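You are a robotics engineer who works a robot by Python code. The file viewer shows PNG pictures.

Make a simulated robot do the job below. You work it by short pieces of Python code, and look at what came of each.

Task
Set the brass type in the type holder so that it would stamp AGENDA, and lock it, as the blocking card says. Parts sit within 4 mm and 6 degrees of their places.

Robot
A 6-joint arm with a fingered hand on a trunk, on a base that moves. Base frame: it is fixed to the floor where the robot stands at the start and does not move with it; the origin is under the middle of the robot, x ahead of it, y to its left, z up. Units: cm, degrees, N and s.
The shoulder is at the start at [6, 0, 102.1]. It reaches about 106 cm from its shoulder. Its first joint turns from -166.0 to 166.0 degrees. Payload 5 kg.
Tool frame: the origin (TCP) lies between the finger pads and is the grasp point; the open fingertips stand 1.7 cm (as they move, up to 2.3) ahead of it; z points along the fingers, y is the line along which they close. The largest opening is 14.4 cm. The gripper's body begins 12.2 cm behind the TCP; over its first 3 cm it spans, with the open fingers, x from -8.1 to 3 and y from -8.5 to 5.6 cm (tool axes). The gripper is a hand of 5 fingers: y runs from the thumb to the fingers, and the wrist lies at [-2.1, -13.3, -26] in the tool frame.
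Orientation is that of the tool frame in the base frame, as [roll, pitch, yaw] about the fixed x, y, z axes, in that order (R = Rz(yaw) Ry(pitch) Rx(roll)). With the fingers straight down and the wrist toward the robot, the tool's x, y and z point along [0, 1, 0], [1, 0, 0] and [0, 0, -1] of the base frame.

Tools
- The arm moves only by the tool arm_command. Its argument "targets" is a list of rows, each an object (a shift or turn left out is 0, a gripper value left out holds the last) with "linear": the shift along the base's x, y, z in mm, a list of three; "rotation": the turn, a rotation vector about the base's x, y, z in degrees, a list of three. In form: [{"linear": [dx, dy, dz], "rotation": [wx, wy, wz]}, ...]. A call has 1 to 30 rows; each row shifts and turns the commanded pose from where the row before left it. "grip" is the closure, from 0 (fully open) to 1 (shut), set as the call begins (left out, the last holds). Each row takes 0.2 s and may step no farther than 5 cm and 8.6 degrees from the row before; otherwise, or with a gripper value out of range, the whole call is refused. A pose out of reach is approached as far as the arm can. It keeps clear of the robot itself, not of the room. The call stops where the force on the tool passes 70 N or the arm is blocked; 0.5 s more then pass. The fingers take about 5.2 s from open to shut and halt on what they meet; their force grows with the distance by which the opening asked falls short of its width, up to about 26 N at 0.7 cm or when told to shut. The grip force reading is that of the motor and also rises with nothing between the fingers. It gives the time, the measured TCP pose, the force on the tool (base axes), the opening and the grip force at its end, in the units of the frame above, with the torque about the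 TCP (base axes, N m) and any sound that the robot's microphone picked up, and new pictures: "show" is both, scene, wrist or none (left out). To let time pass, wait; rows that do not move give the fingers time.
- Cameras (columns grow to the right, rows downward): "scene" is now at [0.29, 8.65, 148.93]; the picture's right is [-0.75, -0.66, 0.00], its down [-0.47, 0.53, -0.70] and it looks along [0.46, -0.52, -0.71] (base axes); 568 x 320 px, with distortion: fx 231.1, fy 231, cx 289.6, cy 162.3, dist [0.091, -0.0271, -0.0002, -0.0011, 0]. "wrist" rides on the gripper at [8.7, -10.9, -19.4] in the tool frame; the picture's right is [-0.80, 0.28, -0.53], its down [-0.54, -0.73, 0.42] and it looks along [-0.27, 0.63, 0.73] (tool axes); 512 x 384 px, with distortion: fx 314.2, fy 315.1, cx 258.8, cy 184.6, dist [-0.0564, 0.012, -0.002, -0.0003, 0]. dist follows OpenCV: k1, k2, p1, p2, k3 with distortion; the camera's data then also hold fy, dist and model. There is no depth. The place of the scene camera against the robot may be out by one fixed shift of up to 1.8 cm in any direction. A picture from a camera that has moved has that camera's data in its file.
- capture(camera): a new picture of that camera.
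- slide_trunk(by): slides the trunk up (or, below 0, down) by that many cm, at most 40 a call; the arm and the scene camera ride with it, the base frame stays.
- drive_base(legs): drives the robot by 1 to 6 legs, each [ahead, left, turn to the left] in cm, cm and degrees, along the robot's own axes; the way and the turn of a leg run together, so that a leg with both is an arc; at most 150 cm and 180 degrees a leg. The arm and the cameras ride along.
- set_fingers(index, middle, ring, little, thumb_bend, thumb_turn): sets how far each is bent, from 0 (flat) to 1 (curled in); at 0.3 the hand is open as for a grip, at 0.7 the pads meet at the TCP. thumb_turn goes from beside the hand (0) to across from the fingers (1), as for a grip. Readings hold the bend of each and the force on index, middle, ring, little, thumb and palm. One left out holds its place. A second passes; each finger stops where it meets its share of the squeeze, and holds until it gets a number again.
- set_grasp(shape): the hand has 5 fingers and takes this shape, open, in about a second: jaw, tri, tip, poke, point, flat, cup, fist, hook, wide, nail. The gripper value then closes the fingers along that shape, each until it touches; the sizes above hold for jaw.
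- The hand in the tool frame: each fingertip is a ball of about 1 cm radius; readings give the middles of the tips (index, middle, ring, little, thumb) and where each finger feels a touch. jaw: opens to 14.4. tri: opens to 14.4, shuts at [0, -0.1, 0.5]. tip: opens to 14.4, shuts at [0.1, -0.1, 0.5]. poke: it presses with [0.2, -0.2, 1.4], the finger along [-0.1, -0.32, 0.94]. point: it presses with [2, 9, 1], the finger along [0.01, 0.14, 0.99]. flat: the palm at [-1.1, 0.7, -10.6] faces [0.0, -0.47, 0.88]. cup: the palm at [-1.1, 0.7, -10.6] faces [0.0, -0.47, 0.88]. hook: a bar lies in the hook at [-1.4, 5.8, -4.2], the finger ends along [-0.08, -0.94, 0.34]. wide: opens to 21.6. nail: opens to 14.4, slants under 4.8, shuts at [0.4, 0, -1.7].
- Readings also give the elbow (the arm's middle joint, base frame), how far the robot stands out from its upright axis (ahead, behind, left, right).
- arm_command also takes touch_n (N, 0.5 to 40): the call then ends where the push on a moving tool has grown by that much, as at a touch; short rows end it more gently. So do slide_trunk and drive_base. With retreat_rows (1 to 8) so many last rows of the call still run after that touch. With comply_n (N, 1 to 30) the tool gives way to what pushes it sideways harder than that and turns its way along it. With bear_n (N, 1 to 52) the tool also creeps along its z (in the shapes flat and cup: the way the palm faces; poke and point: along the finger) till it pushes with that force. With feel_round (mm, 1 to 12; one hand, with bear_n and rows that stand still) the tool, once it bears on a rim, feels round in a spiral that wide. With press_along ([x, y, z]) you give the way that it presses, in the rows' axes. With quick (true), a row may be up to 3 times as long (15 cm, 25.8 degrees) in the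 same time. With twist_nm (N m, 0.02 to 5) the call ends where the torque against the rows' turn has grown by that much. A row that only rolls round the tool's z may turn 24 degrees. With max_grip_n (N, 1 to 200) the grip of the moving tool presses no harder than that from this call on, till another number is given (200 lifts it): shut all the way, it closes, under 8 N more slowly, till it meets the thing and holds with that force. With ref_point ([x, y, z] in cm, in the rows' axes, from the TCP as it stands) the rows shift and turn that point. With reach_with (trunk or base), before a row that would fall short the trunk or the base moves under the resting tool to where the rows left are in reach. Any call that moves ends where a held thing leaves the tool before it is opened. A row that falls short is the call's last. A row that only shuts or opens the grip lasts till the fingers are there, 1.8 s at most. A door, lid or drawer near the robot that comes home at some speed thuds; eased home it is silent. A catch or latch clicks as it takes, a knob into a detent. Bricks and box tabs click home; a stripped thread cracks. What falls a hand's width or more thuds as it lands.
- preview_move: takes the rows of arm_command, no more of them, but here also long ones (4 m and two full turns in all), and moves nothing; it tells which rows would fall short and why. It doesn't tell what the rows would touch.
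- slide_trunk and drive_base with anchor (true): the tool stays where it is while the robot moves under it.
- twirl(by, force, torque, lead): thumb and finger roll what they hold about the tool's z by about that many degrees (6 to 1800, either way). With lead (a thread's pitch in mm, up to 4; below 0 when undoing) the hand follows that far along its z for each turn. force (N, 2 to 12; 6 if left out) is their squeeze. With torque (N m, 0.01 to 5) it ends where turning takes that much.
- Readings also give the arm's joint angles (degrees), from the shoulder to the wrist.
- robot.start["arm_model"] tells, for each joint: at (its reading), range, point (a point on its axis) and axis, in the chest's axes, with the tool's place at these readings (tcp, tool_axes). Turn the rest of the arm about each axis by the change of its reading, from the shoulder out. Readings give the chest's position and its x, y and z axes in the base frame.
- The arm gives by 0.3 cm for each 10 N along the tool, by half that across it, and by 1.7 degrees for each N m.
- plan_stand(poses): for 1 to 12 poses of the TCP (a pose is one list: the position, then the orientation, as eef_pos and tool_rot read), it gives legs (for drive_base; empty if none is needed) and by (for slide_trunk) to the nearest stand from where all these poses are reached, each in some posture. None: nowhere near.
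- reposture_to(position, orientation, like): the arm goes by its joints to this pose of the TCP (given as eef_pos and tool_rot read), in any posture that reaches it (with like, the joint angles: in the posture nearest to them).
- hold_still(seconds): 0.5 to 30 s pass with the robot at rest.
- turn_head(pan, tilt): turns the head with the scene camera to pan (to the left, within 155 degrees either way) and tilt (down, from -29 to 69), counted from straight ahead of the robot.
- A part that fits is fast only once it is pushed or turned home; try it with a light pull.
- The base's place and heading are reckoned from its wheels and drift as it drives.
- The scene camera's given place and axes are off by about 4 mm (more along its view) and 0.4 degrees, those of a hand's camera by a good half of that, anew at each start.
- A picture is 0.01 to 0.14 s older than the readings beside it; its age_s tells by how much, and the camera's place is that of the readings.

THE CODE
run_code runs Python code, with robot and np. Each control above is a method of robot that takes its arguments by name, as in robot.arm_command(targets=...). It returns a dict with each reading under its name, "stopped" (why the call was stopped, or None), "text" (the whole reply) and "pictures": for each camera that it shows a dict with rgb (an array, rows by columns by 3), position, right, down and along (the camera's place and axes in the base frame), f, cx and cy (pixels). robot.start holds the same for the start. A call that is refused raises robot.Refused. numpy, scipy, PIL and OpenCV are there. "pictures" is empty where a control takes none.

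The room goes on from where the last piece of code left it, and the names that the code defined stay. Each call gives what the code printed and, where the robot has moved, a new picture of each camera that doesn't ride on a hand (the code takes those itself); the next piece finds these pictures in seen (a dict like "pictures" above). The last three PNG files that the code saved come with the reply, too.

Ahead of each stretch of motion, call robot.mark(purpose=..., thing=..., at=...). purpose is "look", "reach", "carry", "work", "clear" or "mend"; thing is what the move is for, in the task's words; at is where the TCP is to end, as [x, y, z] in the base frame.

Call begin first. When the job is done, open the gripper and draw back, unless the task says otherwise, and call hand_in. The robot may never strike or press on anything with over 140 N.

Request:
begin()

```text
The code runs in /workdir/runs/start0.
time_s: 0.0
eef_pos: [44.79, 25.83, 107.08]
tool_rot: [-180.0, 0.0, 90.1]
force: [-0.4, -0.5, -0.3]
moment: [0.02, 0.01, 0.01]
gripper_width: 14.38
grip_force: 0.1
shape: jaw
bend: [0.3, 0.3, 0.3, 0.3, 0.3, 0.97]
finger forces: [0.0, 0.0, 0.0, 0.1, 0.1, 0.0]
fingertips: [[0.92, 8.08, 0.52], [-1.65, 8.25, 0.56], [-3.89, 8.31, -0.02], [-6.05, 8.05, -2.69], [-0.03, -8.29, 0.27]]
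joint angles: [-42.9, -16.5, 0.0, 117.3, -47.5, 63.6, 38.1]
elbow: [1.25, -4.27, 137.01]
trunk travel left (down, up): [-43.0, 16.0]
robot x, y, heading: [-0.04, 0.09, -0.0]
stands out: [55.6, 31.9, 36.4, 31.9]
chest position: [0.02, 0.09, 101.99]
chest axes: [[1.0, 0.0, -0.0002], [0.0, 1.0, -0.0009], [0.0002, 0.0009, 1.0]]
head pan, tilt: [-48.4, 45.6]
at 0 s; pictures: scene
```

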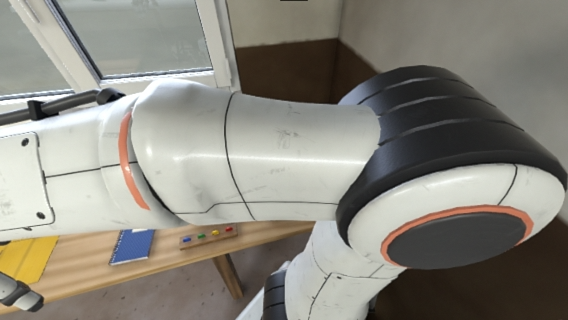

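```python
from PIL import Image
import cv2
print({k:v for k,v in robot.start.items() if k not in('pictures','text')})
def save(p,name,s=2):
    im=Image.fromarray(p['rgb']); im=im.resize((im.width*s,im.height*s),Image.LANCZOS); im.save(name)
w=robot.capture(camera='wrist')
print(w.keys())
p=w['pictures']['wrist']
print({k:v for k,v in p.items() if k!='rgb'})
save(p,'w.png')
```

```text
{'stopped': None, 'time_s': 0.0, 'eef_pos': [44.79, 25.83, 107.08], 'tool_rot': [-180.0, 0.0, 90.1], 'force': [-0.4, -0.5, -0.3], 'moment': [0.02, 0.01, 0.01], 'gripper_width': 14.38, 'grip_force': 0.1, 'shape': 'jaw', 'bend': [0.3, 0.3, 0.3, 0.3, 0.3, 0.97], 'finger forces': [0.0, 0.0, 0.0, 0.1, 0.1, 0.0], 'fingertips': [[0.92, 8.08, 0.52], [-1.65, 8.25, 0.56], [-3.89, 8.31, -0.02], [-6.05, 8.05, -2.69], [-0.03, -8.29, 0.27]], 'joint angles': [-42.9, -16.5, 0.0, 117.3, -47.5, 63.6, 38.1], 'elbow': [1.25, -4.27, 137.01], 'trunk travel left (down, up)': [-43.0, 16.0], 'robot x, y, heading': [-0.04, 0.09, -0.0], 'stands out': [55.6, 31.9, 36.4, 31.9], 'chest position': [0.02, 0.09, 101.99], 'chest axes': [[1.0, 0.0, -0.0002], [0.0, 1.0, -0.0009], [0.0002, 0.0009, 1.0]], 'head pan, tilt': [-48.4, 45.6], 'arm_model': {'at': [-42.89, -16.5, 0.0, 117.33, -47.5, 63.63, 38.12], 'range': [[-164.0, 164.0], [-84.0, 118.0], [0.0, 0.0], [2.0, 147.0], [-164.0, 164.0], [-164.0, 164.0], [-172.0, 172.0]], 'point': [[5.98, -0.07, -17.14], [5.98, -0.09, 0.03], [3.77, -2.15, 10.2], [1.36, -4.4, 35.05], [11.34, 4.87, 36.44], [31.42, 23.53, 31.22], [35.63, 23.53, 25.63]], 'axis': [[0.0002, 0.0009, -1.0], [-0.6806, 0.7327, 0.0005], [0.0, 0.0, 0.0], [-0.6806, 0.7327, 0.0005], [0.7197, 0.6686, -0.1871], [-0.1259, 0.682, -0.7204], [0.6018, 0.0009, -0.7986]], 'slides': [False, False, False, False, False, False, False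], 'tcp': [44.75, 25.69, 5.2], 'tool_axes': [[0.0, 1.0, 0.0011], [1.0, 0.0, 0.0], [0.0, 0.0011, -1.0]]}}
dict_keys(['stopped', 'text', 'taken', 'pictures'])
{'position': array([ 33.8 ,  34.64, 126.65]), 'right': array([ 0.2842, -0.7964,  0.5339]), 'down': array([-0.7256, -0.5426, -0.4231]), 'along': array([ 0.6266, -0.2672, -0.7321]), 'f': 314.2, 'cx': 258.8, 'cy': 184.6, 'fy': 315.1, 'dist': array([-0.0564,  0.012 , -0.002 , -0.0003,  0.    ]), 'model': 'radial', 'age_s': 0.022}
at 0 s; pictures: w.png
```

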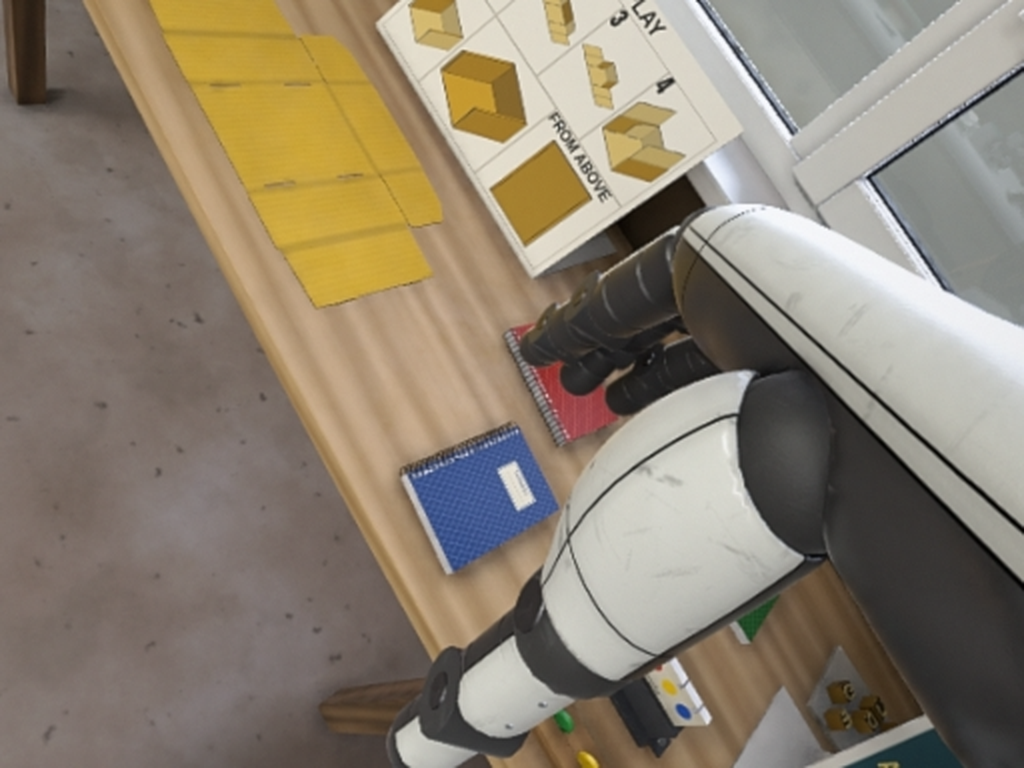

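```python
def K(p): return np.array([[p['f'],0,p['cx']],[0,p.get('fy',p['f']),p['cy']],[0,0,1.]])
def ray(p,u,v):
    q=cv2.undistortPointsIter(np.array([[[u,v]]],float),K(p),np.array(p['dist'],float),None,None,(3,100,1e-9))[0,0]
    d=q[0]*np.array(p['right'])+q[1]*np.array(p['down'])+np.array(p['along'])
    return np.array(p['position'],float),d/np.linalg.norm(d)
def onz(p,u,v,z):
    o,d=ray(p,u,v); return o+d*(z-o[2])/d[2]
def proj(p,X):
    X=np.atleast_2d(np.array(X,float))-np.array(p['position'])
    R=np.array([p['right'],p['down'],p['along']])
    return cv2.projectPoints((X@R.T).reshape(-1,1,3),np.zeros(3),np.zeros(3),K(p),np.array(p['dist'],float))[0][:,0]
def tri(obs):
    A=np.zeros((3,3));b=np.zeros(3)
    for p,u,v in obs:
        o,d=ray(p,u,v);M=np.eye(3)-np.outer(d,d);A+=M;b+=M@o
    X=np.linalg.solve(A,b)
    return X,[np.round(proj(p,X)[0]-[u,v],1) for p,u,v in obs]
w0=p; s0=robot.start['pictures']['scene']
save(s0,'s.png',3)
# blue notebook near-left corner, yellow corner
print(tri([(w0,447/2,573/2),(s0,148,257)]))
print(tri([(w0,402/2,470/2),(s0,109,264)]))
for z in (70,75,80):
    print(z,onz(w0,850/2,705/2,z),onz(w0,650/2,710/2,z),onz(w0,430/2,650/2,z),onz(w0,100/2,70/2,z))
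```

```text
(array([54.16254969, 14.53266006, 74.25693862]), [array([ 1.2, -0.7]), array([0. , 0.8])])
(array([60.15308914, 22.66215513, 75.22914955]), [array([ 0.9, -0.5]), array([-0. ,  0.7])])
70 [ 65.88815152 -49.6243424   70.        ] [ 52.87358647 -14.52427987  70.        ] [48.44867138 11.95021328 70.        ] [83.76271736 69.22960203 70.        ]
75 [ 63.05601105 -42.18706593  75.        ] [ 51.19012782 -10.18497891  75.        ] [47.15576129 13.9528423  75.        ] [79.35294531 66.1766804  75.        ]
80 [ 60.22387058 -34.74978946  80.        ] [49.50666917 -5.84567795 80.        ] [45.86285119 15.95547131 80.        ] [74.94317325 63.12375878 80.        ]
at 0 s; pictures: s.png
```

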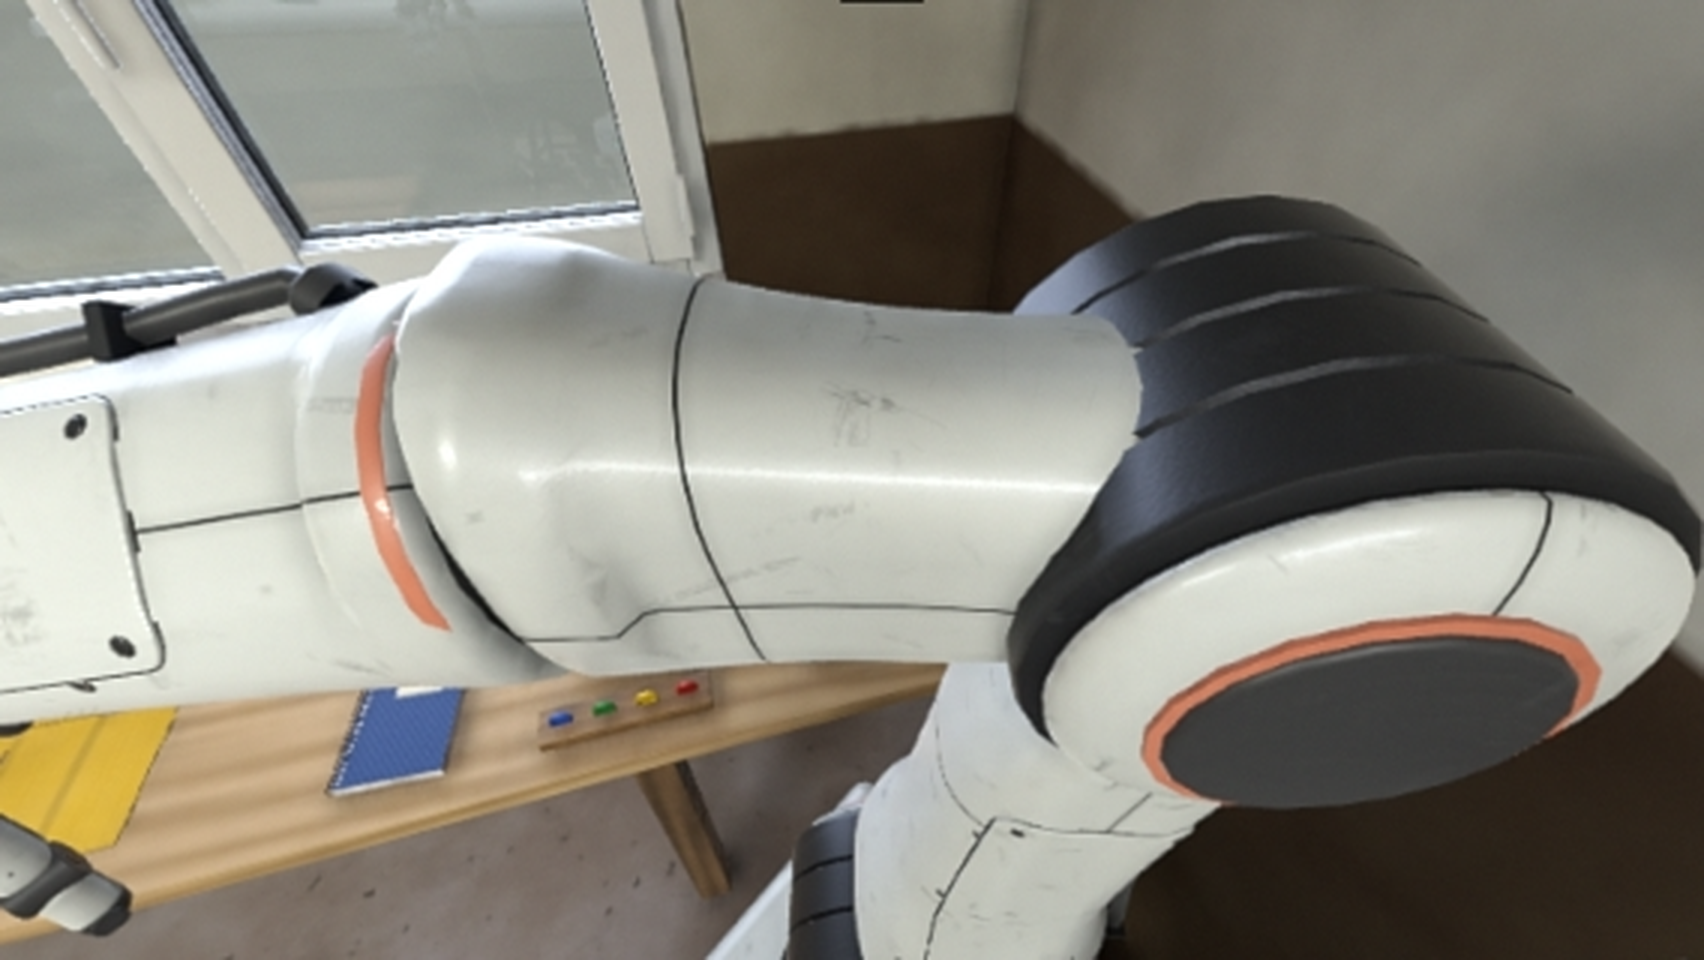

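```python
from scipy.spatial.transform import Rotation as Rot, Slerp
last=dict(robot.start)
def Rm(rpy): return Rot.from_euler('xyz',rpy,degrees=True)
def pose(): return np.array(last['eef_pos'],float),Rm(last['tool_rot'])
P0,R0=pose()
camT=R0.inv().apply(w0['position']-P0); camR=[R0.inv().apply(w0[k]) for k in('right','down','along')]
print(camT,camR)
def wcam(P,R):
    c={k:w0[k] for k in('f','fy','cx','cy','dist')}
    c['position']=np.array(P)+R.apply(camT)
    for k,v in zip(('right','down','along'),camR): c[k]=R.apply(v)
    return c
def rows_path(wps,step=3.0,astep=6.0,start=None,ease=True):
    P,R=start if start else pose()
    Ps=[P]+[np.array(w[0],float) for w in wps]; Rs=[R]+[w[1] for w in wps]
    L=[max(np.linalg.norm(Ps[i+1]-Ps[i])/step,np.degrees((Rs[i+1]*Rs[i].inv()).magnitude())/astep,1e-3) for i in range(len(wps))]
    rows=[]
    for i in range(len(wps)):
        n=int(np.ceil(L[i]))
        dP=(Ps[i+1]-Ps[i])/n; dR=(Rs[i+1]*Rs[i].inv()).as_rotvec(degrees=True)/n
        rows+=[{'linear':[float(x) for x in dP*10],'rotation':[float(x) for x in dR]}]*n
    return rows
def show(r,keys=('stopped','time_s','eef_pos','tool_rot','force','moment','gripper_width','grip_force','finger forces','joint angles')):
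    print({k:r.get(k) for k in keys})
def cmd(rows,**kw):
    global last
    r=robot.arm_command(targets=rows,**kw); last=r; show(r); return r
for P,yaw in [((38,-22,105),35),((35,-28,105),30),((32,-30,105),25)]:
    R=Rm([180,0,yaw]); c=wcam(P,R)
    print(P,yaw,c['position'].round(1),proj(c,[[48,-45,75],[63,-42,75],[51,-10,75],[35,-60,75]]).round())
    print(robot.preview_move(targets=rows_path([(P,R)]))['text'])
```

```text
[  8.82916774 -10.97460692 -19.57      ] [array([-0.79689481,  0.28280959, -0.5339    ]), array([-0.54133276, -0.72654591,  0.4231    ]), array([-0.26829322,  0.62613269,  0.7321    ])]
(38, -22, 105) 35 [ 38.9  -7.9 124.6] [[232. 198.]
 [184. 137.]
 [ 20. 262.]
 [309. 227.]]
would fall short: row 8, 9, 10, 11, 12, 13, 14, 15, 16, 17 (row 8: the arm would meet the robot's body; short by 2.6 cm and 3.0 degrees; another posture of the arm reaches the last pose; with reach_with the robot looks for a place from which the rows are in reach)
fingertips at the last pose, as now bent (base frame): [[43.4, -28.1, 104.7], [41.4, -29.6, 104.6], [39.5, -31.0, 105.2], [37.6, -32.0, 107.8], [33.2, -15.2, 104.9]]
(35, -28, 105) 30 [ 37.2 -14.1 124.6] [[191. 189.]
 [135. 127.]
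 [-57. 278.]
 [279. 214.]]
would fall short: row 7, 8, 9, 10, 11, 12, 13, 14, 15, 16, 17, 18, 19 (row 7: the arm would meet the robot's body; short by 1.5 cm and 2.0 degrees; the last pose is in reach with the trunk moved by 15.0 cm; with reach_with the robot looks for a place from which the rows are in reach)
fingertips at the last pose, as now bent (base frame): [[39.7, -34.6, 104.6], [37.6, -35.9, 104.5], [35.7, -37.1, 105.1], [33.6, -38.0, 107.7], [30.8, -20.8, 104.8]]
(32, -30, 105) 25 [ 35.4 -16.3 124.6] [[ 164.  177.]
 [ 100.  115.]
 [-103.  286.]
 [ 257.  197.]]
would fall short: row 7, 8, 9, 10, 11, 12, 13, 14, 15, 16, 17, 18, 19, 20 (row 7: the arm would meet the robot's body; short by 2.0 cm and 2.0 degrees; the last pose is in reach with the trunk moved by 15.0 cm; with reach_with the robot looks for a place from which the rows are in reach)
fingertips at the last pose, as now bent (base frame): [[36.2, -37.0, 104.7], [34.0, -38.1, 104.6], [31.9, -39.2, 105.2], [29.8, -39.8, 107.8], [28.5, -22.5, 104.9]]
at 0 s; pictures: scene
```

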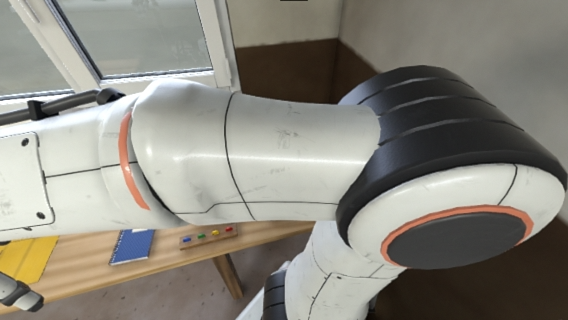

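```python
def arc(P1,R1,n=20,c=np.array([6,0.])):
    P,R=pose(); out=[]
    a0=np.arctan2(*(P[:2]-c)[::-1]);a1=np.arctan2(*(np.array(P1[:2])-c)[::-1])
    r0=np.linalg.norm(P[:2]-c);r1=np.linalg.norm(np.array(P1[:2])-c)
    rv=(R1*R.inv()).as_rotvec()
    for t in np.linspace(0,1,n+1)[1:]:
        t=t*t*(3-2*t)
        a=a0+(a1-a0)*t;r=r0+(r1-r0)*t
        out.append((np.array([c[0]+r*np.cos(a),c[1]+r*np.sin(a),P[2]+(P1[2]-P[2])*t]),Rot.from_rotvec(rv*t)*R))
    return rows_path(out,4.9,8.5)
for P,yaw in [((40,-33,103),30),((42,-35,103),30),((42,-38,103),35),((38,-36,103),25)]:
    R=Rm([180,0,yaw]); c=wcam(P,R)
    print(P,yaw,c['position'].round(1),proj(c,[[48,-45,75],[63,-42,75],[51,-10,75],[35,-60,75]]).round())
    print(robot.preview_move(targets=arc(P,R))['text'])
```

```text
(40, -33, 103) 30 [ 42.2 -19.1 122.6] [[ 188.  220.]
 [ 127.  152.]
 [-102.  344.]
 [ 283.  242.]]
every row is in reach
fingertips at the last pose, as now bent (base frame): [[44.8, -39.6, 102.7], [42.7, -40.9, 102.6], [40.8, -42.2, 103.1], [38.7, -43.0, 105.7], [35.9, -25.8, 102.9]]
(42, -35, 103) 30 [ 44.2 -21.1 122.6] [[ 185.  236.]
 [ 122.  166.]
 [-123.  377.]
 [ 283.  256.]]
every row is in reach
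fingertips at the last pose, as now bent (base frame): [[46.8, -41.6, 102.7], [44.7, -42.9, 102.6], [42.7, -44.2, 103.1], [40.7, -45.0, 105.7], [37.9, -27.8, 102.9]]
(42, -38, 103) 35 [ 42.9 -23.9 122.6] [[ 175.  246.]
 [ 116.  170.]
 [-170.  372.]
 [ 277.  275.]]
every row is in reach
fingertips at the last pose, as now bent (base frame): [[47.4, -44.1, 102.7], [45.4, -45.7, 102.6], [43.5, -47.1, 103.2], [41.6, -48.1, 105.8], [37.2, -31.2, 102.9]]
(38, -36, 103) 25 [ 41.4 -22.3 122.6] [[ 160.  216.]
 [  89.  149.]
 [-165.  379.]
 [ 263.  232.]]
every row is in reach
fingertips at the last pose, as now bent (base frame): [[42.2, -43.0, 102.7], [40.0, -44.2, 102.6], [38.0, -45.2, 103.1], [35.8, -45.9, 105.7], [34.5, -28.5, 102.9]]
at 0 s; pictures: scene
```

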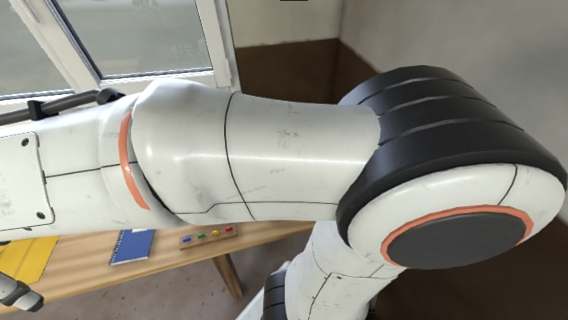

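```python
P=(39,-35,107);R=Rm([180,0,27])
rows=arc(P,R)
t=robot.preview_move(targets=rows)['text'];print(t)
if t.startswith('every'):
    robot.mark(purpose='look',thing='blocking card, brass type and type holder',at=list(P))
    r=cmd(rows,show='both')
    w1=r['pictures']['wrist'];s1=r['pictures']['scene'];save(w1,'w.png',3)
```

```text
every row is in reach
fingertips at the last pose, as now bent (base frame): [[43.5, -41.9, 106.7], [41.3, -43.1, 106.6], [39.3, -44.2, 107.1], [37.2, -44.9, 109.7], [35.2, -27.6, 106.9]]
{'stopped': None, 'time_s': 4.8, 'eef_pos': [39.04, -34.96, 107.24], 'tool_rot': [-179.7, -0.1, 27.2], 'force': [0.4, 0.1, -0.1], 'moment': [0.01, -0.01, -0.01], 'gripper_width': 14.38, 'grip_force': 0.0, 'finger forces': [0.2, 0.0, 0.1, 0.1, 0.1, 0.0], 'joint angles': [43.9, -16.4, 0.0, 117.2, -29.6, 52.5, 12.8]}
at 5 s; pictures: scene, w.png
```

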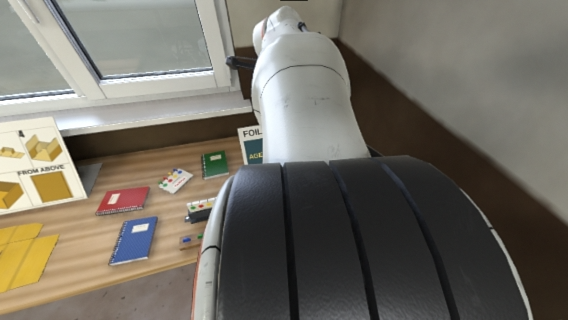

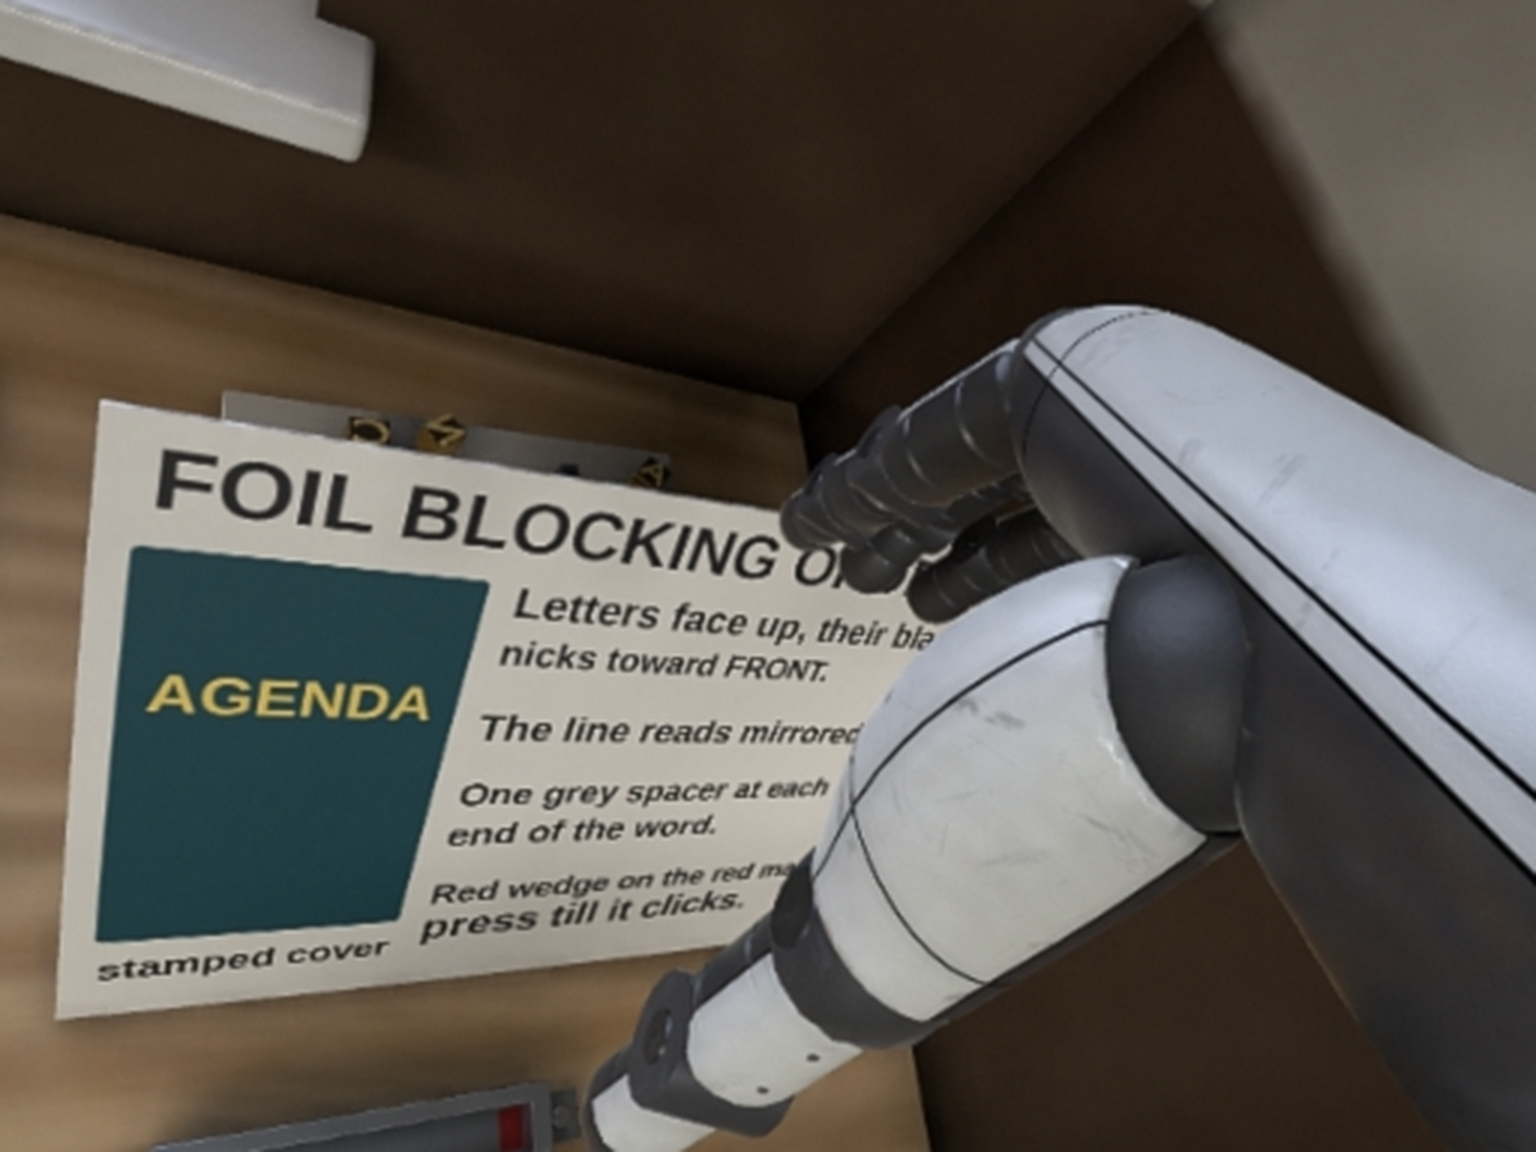

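```python
def crop(p,box,name,s=6,gamma=1.0):
    a=p['rgb'] if isinstance(p,dict) else p
    a=(255*(np.clip(a,0,255)/255.)**gamma).astype(np.uint8)
    im=Image.fromarray(a).crop(box); im=im.resize((im.width*s,im.height*s),Image.BICUBIC); im.save(name)
print('card TL',tri([(w1,101/3,400/3),(s1,237,128)]))
for n,(u,v) in dict(cardBL=(56,1020),cardB=(730,945),holderFR=(545,1085),holderB=(160,1148),trayFL=(225,392),trayFR=(670,455),tabFR=(797,403),tabR=(925,1130),tabF=(0,213),red=(512,1125)).items():
    print(n,onz(w1,u/3,v/3,74.5).round(1))
print('tray corner',tri([(w1,225/3,392/3),(w0,839/2,646/2)]))
print('sill',tri([(w1,372/3,42/3),(s1,250,99)]))
crop(w0,(290,290,512,384),'a.png',7,0.7)
crop(s1,(150,90,300,270),'b.png',6)
```

```text
card TL (array([ 57.99243665, -28.81857669,  98.68610219]), [array([-1.7, -0.5]), array([ 0.4, -0. ])])
cardBL [ 45.1 -20.4  74.5]
cardB [ 27.  -47.9  74.5]
holderFR [ 28.8 -35.   74.5]
holderB [ 38.2 -20.9  74.5]
trayFL [ 70.2 -41.4  74.5]
trayFR [ 55.5 -66.4  74.5]
tabFR [ 54.9 -81.3  74.5]
tabR [ 10.  -51.4  74.5]
tabF [ 84.5 -36.2  74.5]
red [ 28.5 -32.6  74.5]
tray corner (array([ 70.47953303, -41.58145764,  74.02859749]), [array([0.1, 0.1]), array([ 0., -0.])])
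sill (array([ 73.41842295, -47.85378348,  95.68480509]), [array([1.2, 0.2]), array([-0.3,  0.1])])
at 5 s; pictures: a.png, b.png
```

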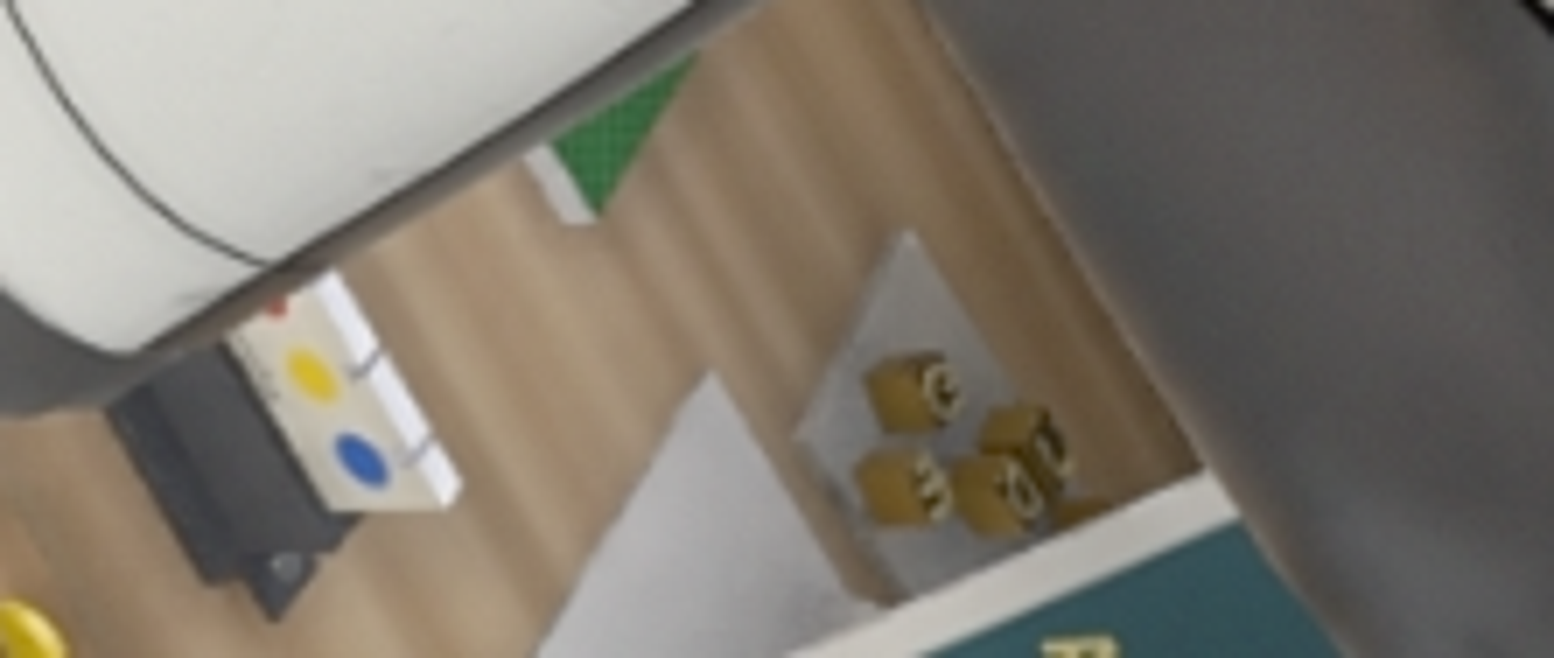

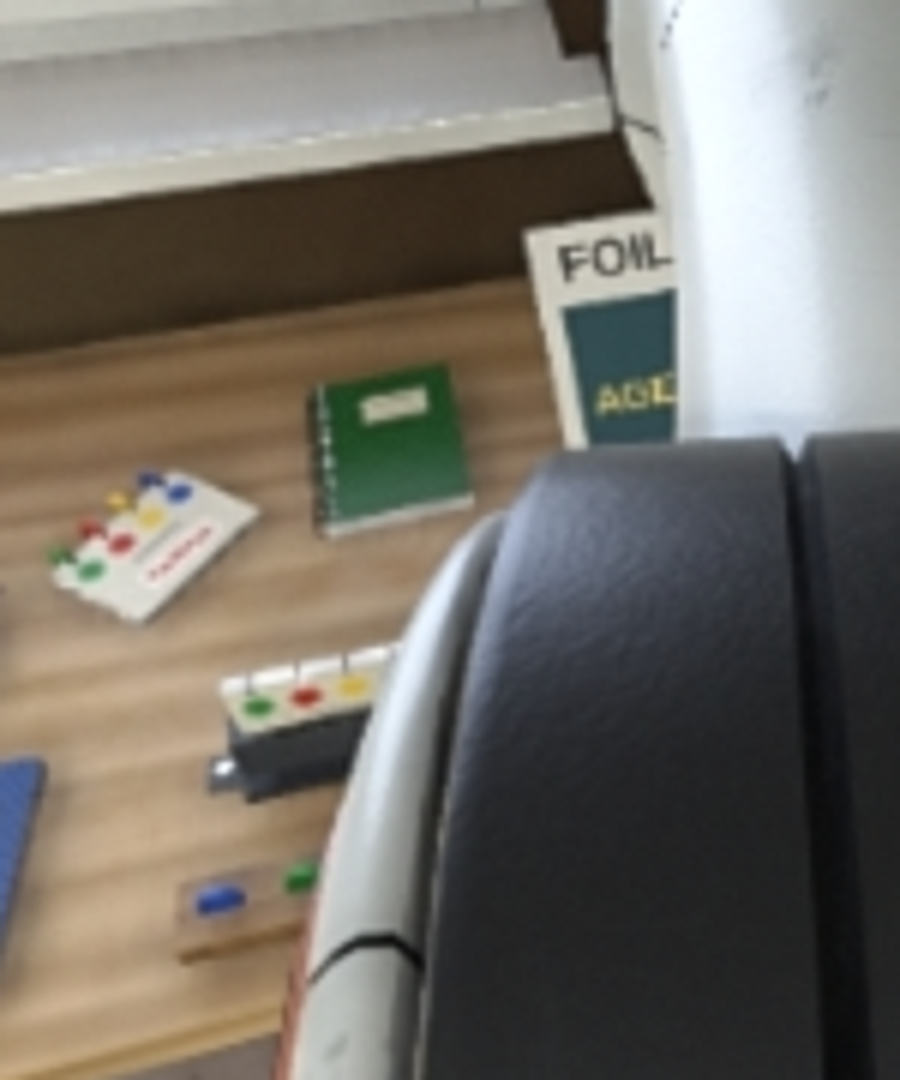

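```python
TH=-33.4
U=np.array([np.sin(np.radians(TH)),-np.cos(np.radians(TH)),0]);V=np.array([np.cos(np.radians(TH)),np.sin(np.radians(TH)),0]);Z=np.array([0,0,1.])
TB=np.array([U,V,Z])   # base->table
def T(X): return np.array(X,float)@TB.T
def B(X): return np.array(X,float)@TB
def a2w(x,y): return 290+x/7-0.5,290+y/7-0.5
# plane of card's left edge in w0
o,d1=ray(w0,*a2w(1205,468));_,d2=ray(w0,*a2w(790,655));n=np.cross(d1,d2)
for nm,(u,v) in dict(TL=(101/3-.33,400/3-.33),BL=(56/3-.33,1020/3-.33)).items():
    o1,d=ray(w1,u,v);X=o1+d*((o-o1)@n)/(d@n);print(nm,T(X).round(1))
for nm,xy in dict(footFL=(712,372),footL=(540,655),footF=(850,590),trayNL=(795,437),trayFL=(908,230),trayN=(900,595),otherR=(275,620),green=(595,222)).items():
    print(nm,T(onz(w0,*a2w(*xy),74.2)).round(1))
for nm,xy in dict(G=(940,390),E=(930,487),O=(1020,497),D=(1050,447)).items():
    print(nm,T(onz(w0,*a2w(*xy),77.5)).round(1))
for nm,xy in dict(D=(370,430),N=(442,432),sp=(568,470),A=(652,473)).items():
    print(nm,T(onz(w1,xy[0]/3,xy[1]/3,77.5)).round(1))
print(T(tri([(w0,*a2w(1050,447)),(w1,370/3,430/3)])[0]))
print('sill',T([73.4,-47.85,95.7]), 'cam',T(w1['position']),'sh',T([6,0,102]))
crop(s1,(200,0,380,140),'a.png',7)
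crop(w1,(60,120,240,180),'b.png',8,0.7)
```

```text
TL [-8.  65.6 96.5]
BL [-7.9 49.  73.5]
footFL [-8.3 67.8 74.2]
footL [-8.3 54.6 74.2]
footF [ 0.3 68.1 74.2]
trayNL [-4.4 69.7 74.2]
trayFL [-4.4 81.5 74.2]
trayN [ 2.2 70.1 74.2]
otherR [-15.7  46.9  74.2]
green [-14.9  66.6  74.2]
G [-3.  73.7 77.5]
E [-1.7 70.5 77.5]
O [ 1.8 74.4 77.5]
D [ 2.1 77.4 77.5]
D [ 3.4 78.6 77.5]
N [ 7.5 79.3 77.5]
sp [15.5 78.2 77.5]
A [21.6 79.1 77.5]
[ 3.68576252 79.63816402 75.91720267]
sill [-0.45781607 87.61833658 95.7       ] cam [ -5.1893018  46.5634411 126.72     ] sh [ -3.30288444   5.00908718 102.        ]
at 5 s; pictures: a.png, b.png
```

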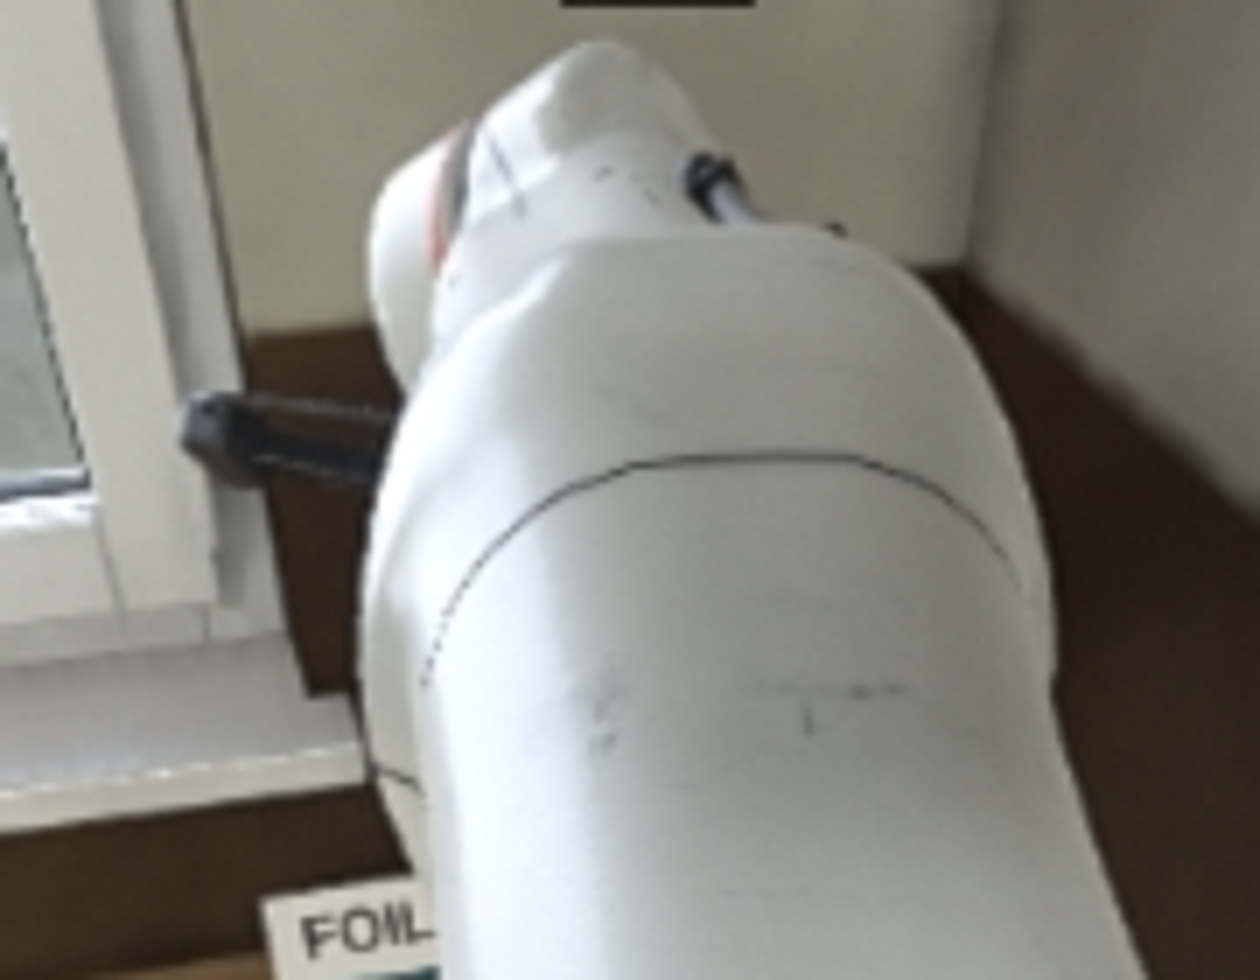

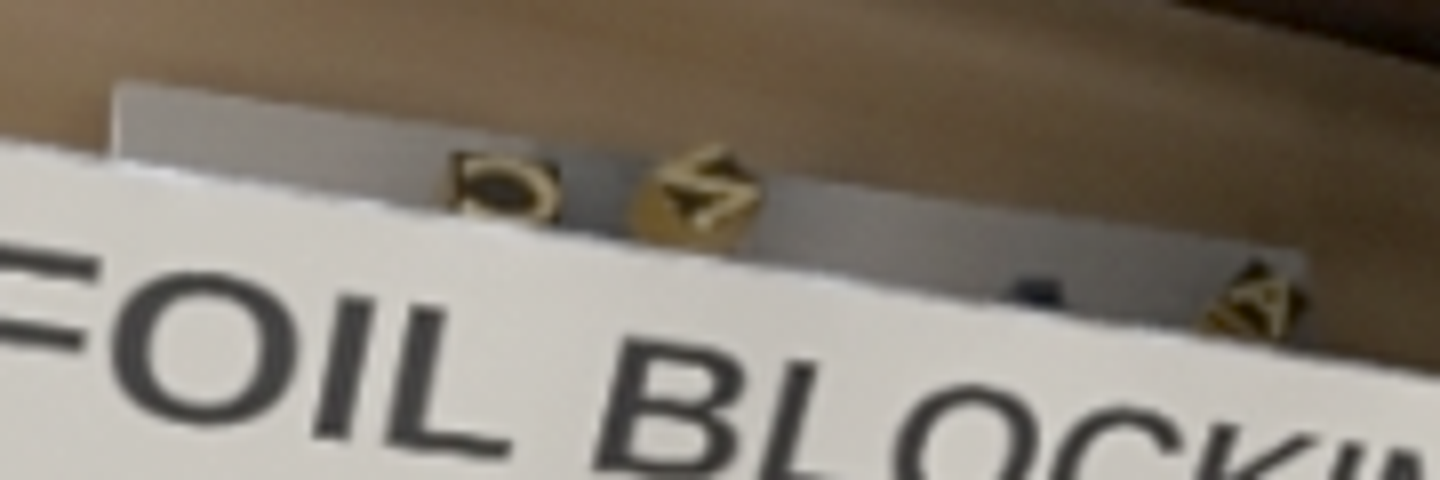

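```python
from scipy.optimize import least_squares
AM=robot.start['arm_model']
def fk(q,chest=None):
    ch=np.array(chest if chest is not None else last['chest position'],float); CA=np.array(last['chest axes']).T
    Rr=np.eye(3);t=np.zeros(3);pts=[]
    for i in range(7):
        p=np.array(AM['point'][i]);pts.append(ch+CA@(Rr@p+t))
        if i==2: continue
        Ri=Rot.from_rotvec(np.array(AM['axis'][i])*np.radians(q[i]-AM['at'][i])).as_matrix()
        t=t+Rr@(p-Ri@p);Rr=Rr@Ri
    return ch+CA@(Rr@np.array(AM['tcp'])+t),Rot.from_matrix(CA@Rr@np.array(AM['tool_axes']).T),np.array(pts)
def ik(P,R,q0=None,chest=None):
    q0=np.array(q0 if q0 is not None else last['joint angles'],float);idx=[0,1,3,4,5,6]
    def f(x):
        q=np.zeros(7);q[idx]=x;p,r,_=fk(q,chest)
        return np.r_[p-P,(r*R.inv()).as_rotvec()*30]
    s=least_squares(f,q0[idx],max_nfev=60);q=np.zeros(7);q[idx]=s.x
    return q,np.linalg.norm(s.fun)
print(fk(last['joint angles'])[0],last['eef_pos'])
def RT(psi,ty=0,tx=0):
    # psi: azimuth of tool y from +v (ccw); ty: lean about the closing axis; tx: lean about tool x
    return Rm([180,0,TH+90+psi])*Rot.from_euler('y',ty,degrees=True)*Rot.from_euler('x',tx,degrees=True)
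tray=B([[-4.4,70,75],[-4.4,82,75],[25,83,75],[25,71,75]])
for Pt,psi,ty,tx in [((5,66,103),-80,0,0),((8,68,103),-70,0,0),((10,68,103),-70,0,15),((10,68,103),-70,0,-15),((10,68,103),-70,15,0)]:
    R=RT(psi,ty,tx);c=wcam(B(Pt),R)
    print(Pt,psi,ty,tx,'cam',T(c['position']).round(1),'wrist',T(B(Pt)+R.apply([-2.1,-13.3,-26])).round(1),proj(c,tray).round().tolist(),ik(B(Pt),R)[0].round())
```

```text
[ 39.02819174 -35.08615646 107.15083297] [39.04, -34.96, 107.24]
(5, 66, 103) -80 0 0 cam [ -7.3  72.8 122.6] wrist [ -7.7  61.6 129. ] [[78.0, 349.0], [-5.0, 289.0], [148.0, 146.0], [200.0, 191.0]] [ 29.  20.   0.  82. -65.  92.  66.]
(8, 68, 103) -70 0 0 cam [ -5.3  72.5 122.6] wrist [ -3.8  61.5 129. ] [[61.0, 368.0], [-8.0, 292.0], [169.0, 168.0], [213.0, 220.0]] [ 33.  19.   0.  83. -61.  81.  59.]
(10, 68, 103) -70 0 15 cam [  1.8  74.4 124.7] wrist [  5.   63.9 131.6] [[83.0, 320.0], [22.0, 250.0], [189.0, 131.0], [232.0, 186.0]] [ 41.  24.   0.  73. -46.  87.  41.]
(10, 68, 103) -70 0 -15 cam [ -7.7  70.9 119.1] wrist [ -7.7  59.3 124.7] [[-4.0, 466.0], [-93.0, 371.0], [130.0, 218.0], [181.0, 270.0]] [ 29.  18.   0.  92. -78.  79.  75.]
(10, 68, 103) -70 15 0 cam [ -1.5  67.5 124.2] wrist [  0.5  55.2 127.6] [[105.0, 406.0], [40.0, 336.0], [194.0, 200.0], [244.0, 244.0]] [ 37.  10.   0.  98. -53.  58.  75.]
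at 5 s; pictures: none, as the robot has not moved
```

```python
def smooth(wps,n=None,speed=3.0,aspeed=6.0,start=None,blend=2):
    # flowing path through waypoints (base frame), eased at both ends
    P,R=start if start else pose()
    Ps=[np.array(P,float)]+[np.array(w[0],float) for w in wps];Rs=[R]+[w[1] for w in wps]
    L=np.array([max(np.linalg.norm(Ps[i+1]-Ps[i])/speed,np.degrees((Rs[i+1]*Rs[i].inv()).magnitude())/aspeed,1e-3) for i in range(len(wps))])
    S=np.r_[0,np.cumsum(L)]
    if n is None: n=int(np.ceil(S[-1]))+2
    w=np.ones(n)
    if n>=4: w[0]=w[-1]=0.35;w[1]=w[-2]=0.75
    s=np.minimum(np.cumsum(w)/w.sum()*S[-1],S[-1])
    sl=Slerp(S,Rot.concatenate(Rs));Pa=np.array(Ps)
    out=[(np.array([np.interp(x,S,Pa[:,k]) for k in range(3)]),sl(x)) for x in s]
    return rows_path(out,4.95,8.55,start=(P,R))
Pt=(7,67,103);R=RT(-68,0,10);c=wcam(B(Pt),R);print(proj(c,tray).round().tolist())
rows=smooth([(B(Pt),R)],speed=2.5,aspeed=4)
t=robot.preview_move(targets=rows)['text'];print(len(rows),t)
if t.startswith('every'):
    robot.mark(purpose='reach',thing='brass type on the tray',at=[float(x) for x in B(Pt)])
    last=robot.set_grasp(shape='tip');print(last['bend'],last['fingertips'])
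    r=cmd(rows,grip=0.7,show='both');print(r['bend'],r['fingertips'])
    w2=r['pictures']['wrist'];s2=r['pictures']['scene'];crop(w2,(0,0,512,384),'w.png',3,0.8)
```

```text
[[86.0, 313.0], [27.0, 241.0], [193.0, 134.0], [234.0, 187.0]]
12 every row is in reach
fingertips at the last pose, as now bent (base frame): [[51.3, -50.7, 101.0], [48.9, -50.3, 100.9], [46.6, -50.0, 101.5], [44.4, -49.7, 104.2], [53.7, -34.8, 104.0]]
[0.32, 0.9, 0.94, 0.94, 0.31, 0.97] [[0.04, 7.51, 0.63], [-1.29, -0.42, -6.02], [-3.6, -1.03, -7.6], [-5.19, -1.28, -8.17], [-0.03, -8.29, 0.27]]
{'stopped': None, 'time_s': 9.1, 'eef_pos': [51.88, -42.8, 102.98], 'tool_rot': [-170.0, 0.2, -11.6], 'force': [-0.2, -0.3, -1.2], 'moment': [0.05, -0.02, 0.03], 'gripper_width': 4.21, 'grip_force': 0.0, 'finger forces': [0.1, 0.0, 0.1, 0.0, 0.0, 0.0], 'joint angles': [36.6, 19.8, 0.0, 79.7, -50.0, 83.3, 47.6]}
[0.58, 0.93, 0.95, 0.96, 0.59, 1.0] [[0.0, 3.16, 0.63], [-1.11, -0.48, -6.63], [-3.44, -0.98, -7.92], [-5.24, -1.17, -8.85], [0.04, -3.21, 0.43]]
at 9 s; pictures: scene, w.png
```

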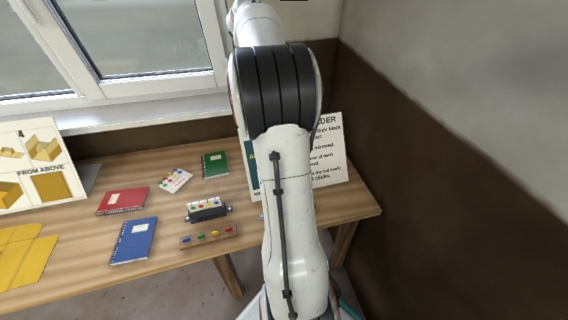

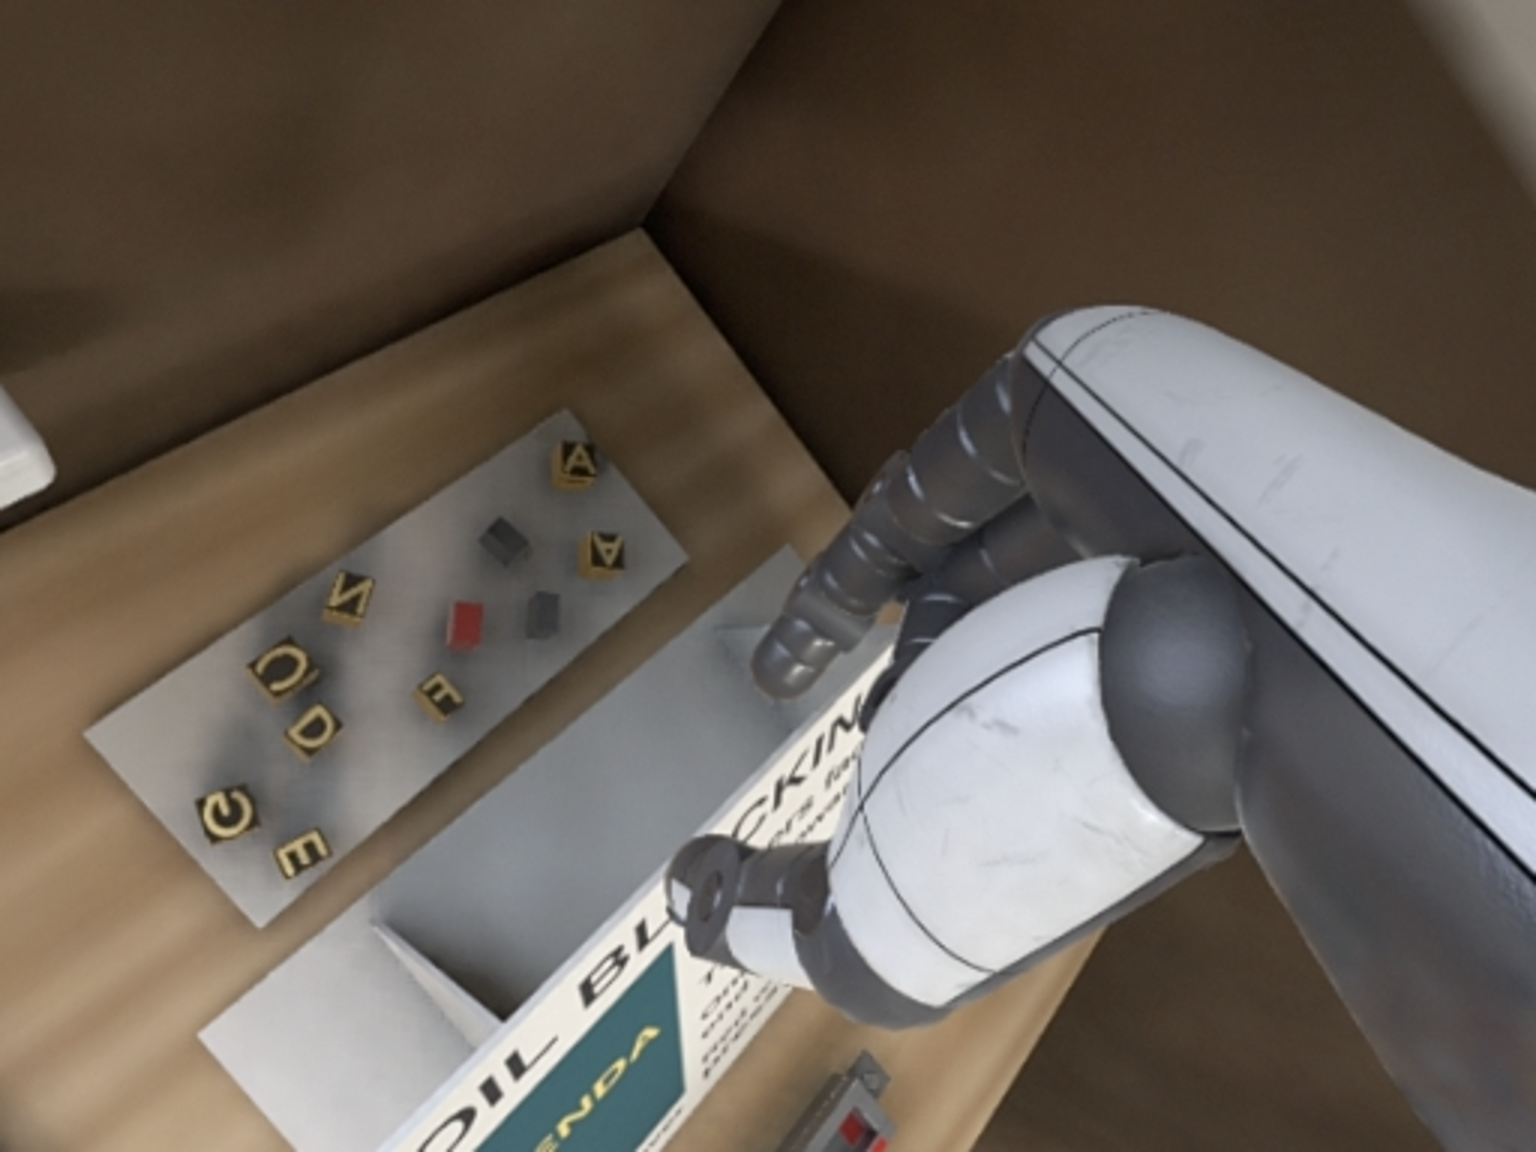

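```python
def grab(cam='wrist',n=6):
    ps=[robot.capture(camera=cam)['pictures'][cam] for _ in range(n)]
    p=dict(ps[-1]);p['rgb']=np.mean([q['rgb'].astype(np.float32) for q in ps],0)
    p['P'],p['R']=pose();p['tips']=np.array(last['fingertips'])
    p['sd']=float(np.std([q['rgb'].astype(np.float32) for q in ps],0).mean())
    return p
def ortho(p,u0,u1,v0,v1,z,s=40,name=None,gamma=0.8,grid=2):
    us=np.arange(u0,u1,1/s);vs=np.arange(v1,v0,-1/s)
    G=np.stack(np.meshgrid(us,vs),-1);X=np.concatenate([G,np.full(G.shape[:2]+(1,),z)],-1)
    q=proj(p,B(X.reshape(-1,3))).reshape(G.shape).astype(np.float32)
    im=cv2.remap(p['rgb'].astype(np.float32),q[...,0],q[...,1],cv2.INTER_CUBIC)
    im=np.ascontiguousarray((255*(np.clip(im,0,255)/255)**gamma).astype(np.uint8))
    if grid:
        for u in np.arange(np.ceil(u0/grid)*grid,u1,grid):
            cv2.putText(im,'%g'%u,(int((u-u0)*s)-6,12),0,0.45,(0,255,255),1)
            for v in np.arange(np.ceil(v0/grid)*grid,v1,grid):
                cv2.circle(im,(int(round((u-u0)*s)),int(round((v1-v)*s))),1,(0,255,255),-1)
        for v in np.arange(np.ceil(v0/grid)*grid,v1,grid): cv2.putText(im,'%g'%v,(0,int((v1-v)*s)+4),0,0.45,(0,255,255),1)
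    if name: Image.fromarray(im).save(name)
    return im
w2=grab();print(w2['sd'],w2['position'],wcam(*pose())['position'])
s2=grab('scene')
f3=lambda x,y:(x/3-.33,y/3-.33)
for nm,o in dict(trayFL=[(w2,*f3(84,736)),(w0,*a2w(908,230)),(w1,*f3(225,392))],trayNL=[(w2,*f3(260,927)),(w0,*a2w(795,437))],foot=[(w2,*f3(198,1034)),(w0,*a2w(712,372))],
   G=[(w2,*f3(227,813)),(w0,*a2w(940,390))],E=[(w2,*f3(302,853)),(w0,*a2w(930,487))],D=[(w2,*f3(313,732)),(w0,*a2w(1020,497))],A=[(w2,*f3(579,458)),(w1,*f3(652,473))],N=[(w2,*f3(350,594)),(w1,*f3(445,430))],
   tab=[(w2,*f3(641,228)),(w1,*f3(797,403))],red=[(w2,*f3(852,1125)),(w1,*f3(512,1120))],sill=[(w2,*f3(55,480)),(w1,*f3(357,162))]).items():
    X,e=tri(o);print(nm,T(X).round(2),e)
ortho(w2,-7,27,66,85,76.7,45,'a.png')
crop(s2,(290,100,370,200),'b.png',10)
crop(w2,(20,130,240,320),'c.png',7,0.8)
```

```text
3.452077865600586 [ 61.95 -37.4  123.85] [ 62.09110159 -37.3319606  124.12745965]
trayFL [-4.28 81.55 74.21] [array([-0.3, -0.8]), array([0.3, 0.3]), array([-0.9,  0.5])]
trayNL [-3.81 70.25 73.68] [array([-1.2,  0.2]), array([0.1, 0.6])]
foot [-8.   68.24 73.78] [array([-0.2,  0.1]), array([0. , 0.1])]
G [-1.99 75.05 76.44] [array([-0.7,  0.1]), array([0.1, 0.4])]
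E [-0.7  71.72 76.49] [array([-0.5,  0.1]), array([0.1, 0.3])]
D [ 2.75 75.73 76.52] [array([-0.1,  0. ]), array([0., 0.])]
A [22.01 79.74 76.59] [array([-0.2,  0.1]), array([0.2, 0. ])]
N [ 7.78 80.05 76.79] [array([ 0.3, -0.2]), array([-0.3, -0. ])]
tab [37.73 90.95 74.01] [array([ 0.6, -0.5]), array([-0.6,  0.1])]
red [11.07 42.14 75.78] [array([ 0.1, -0.1]), array([-0.2,  0. ])]
sill [-0.21 85.67 90.28] [array([ 0.8, -0.3]), array([-0.5, -0.1])]
at 9 s; pictures: a.png, b.png, c.png
```

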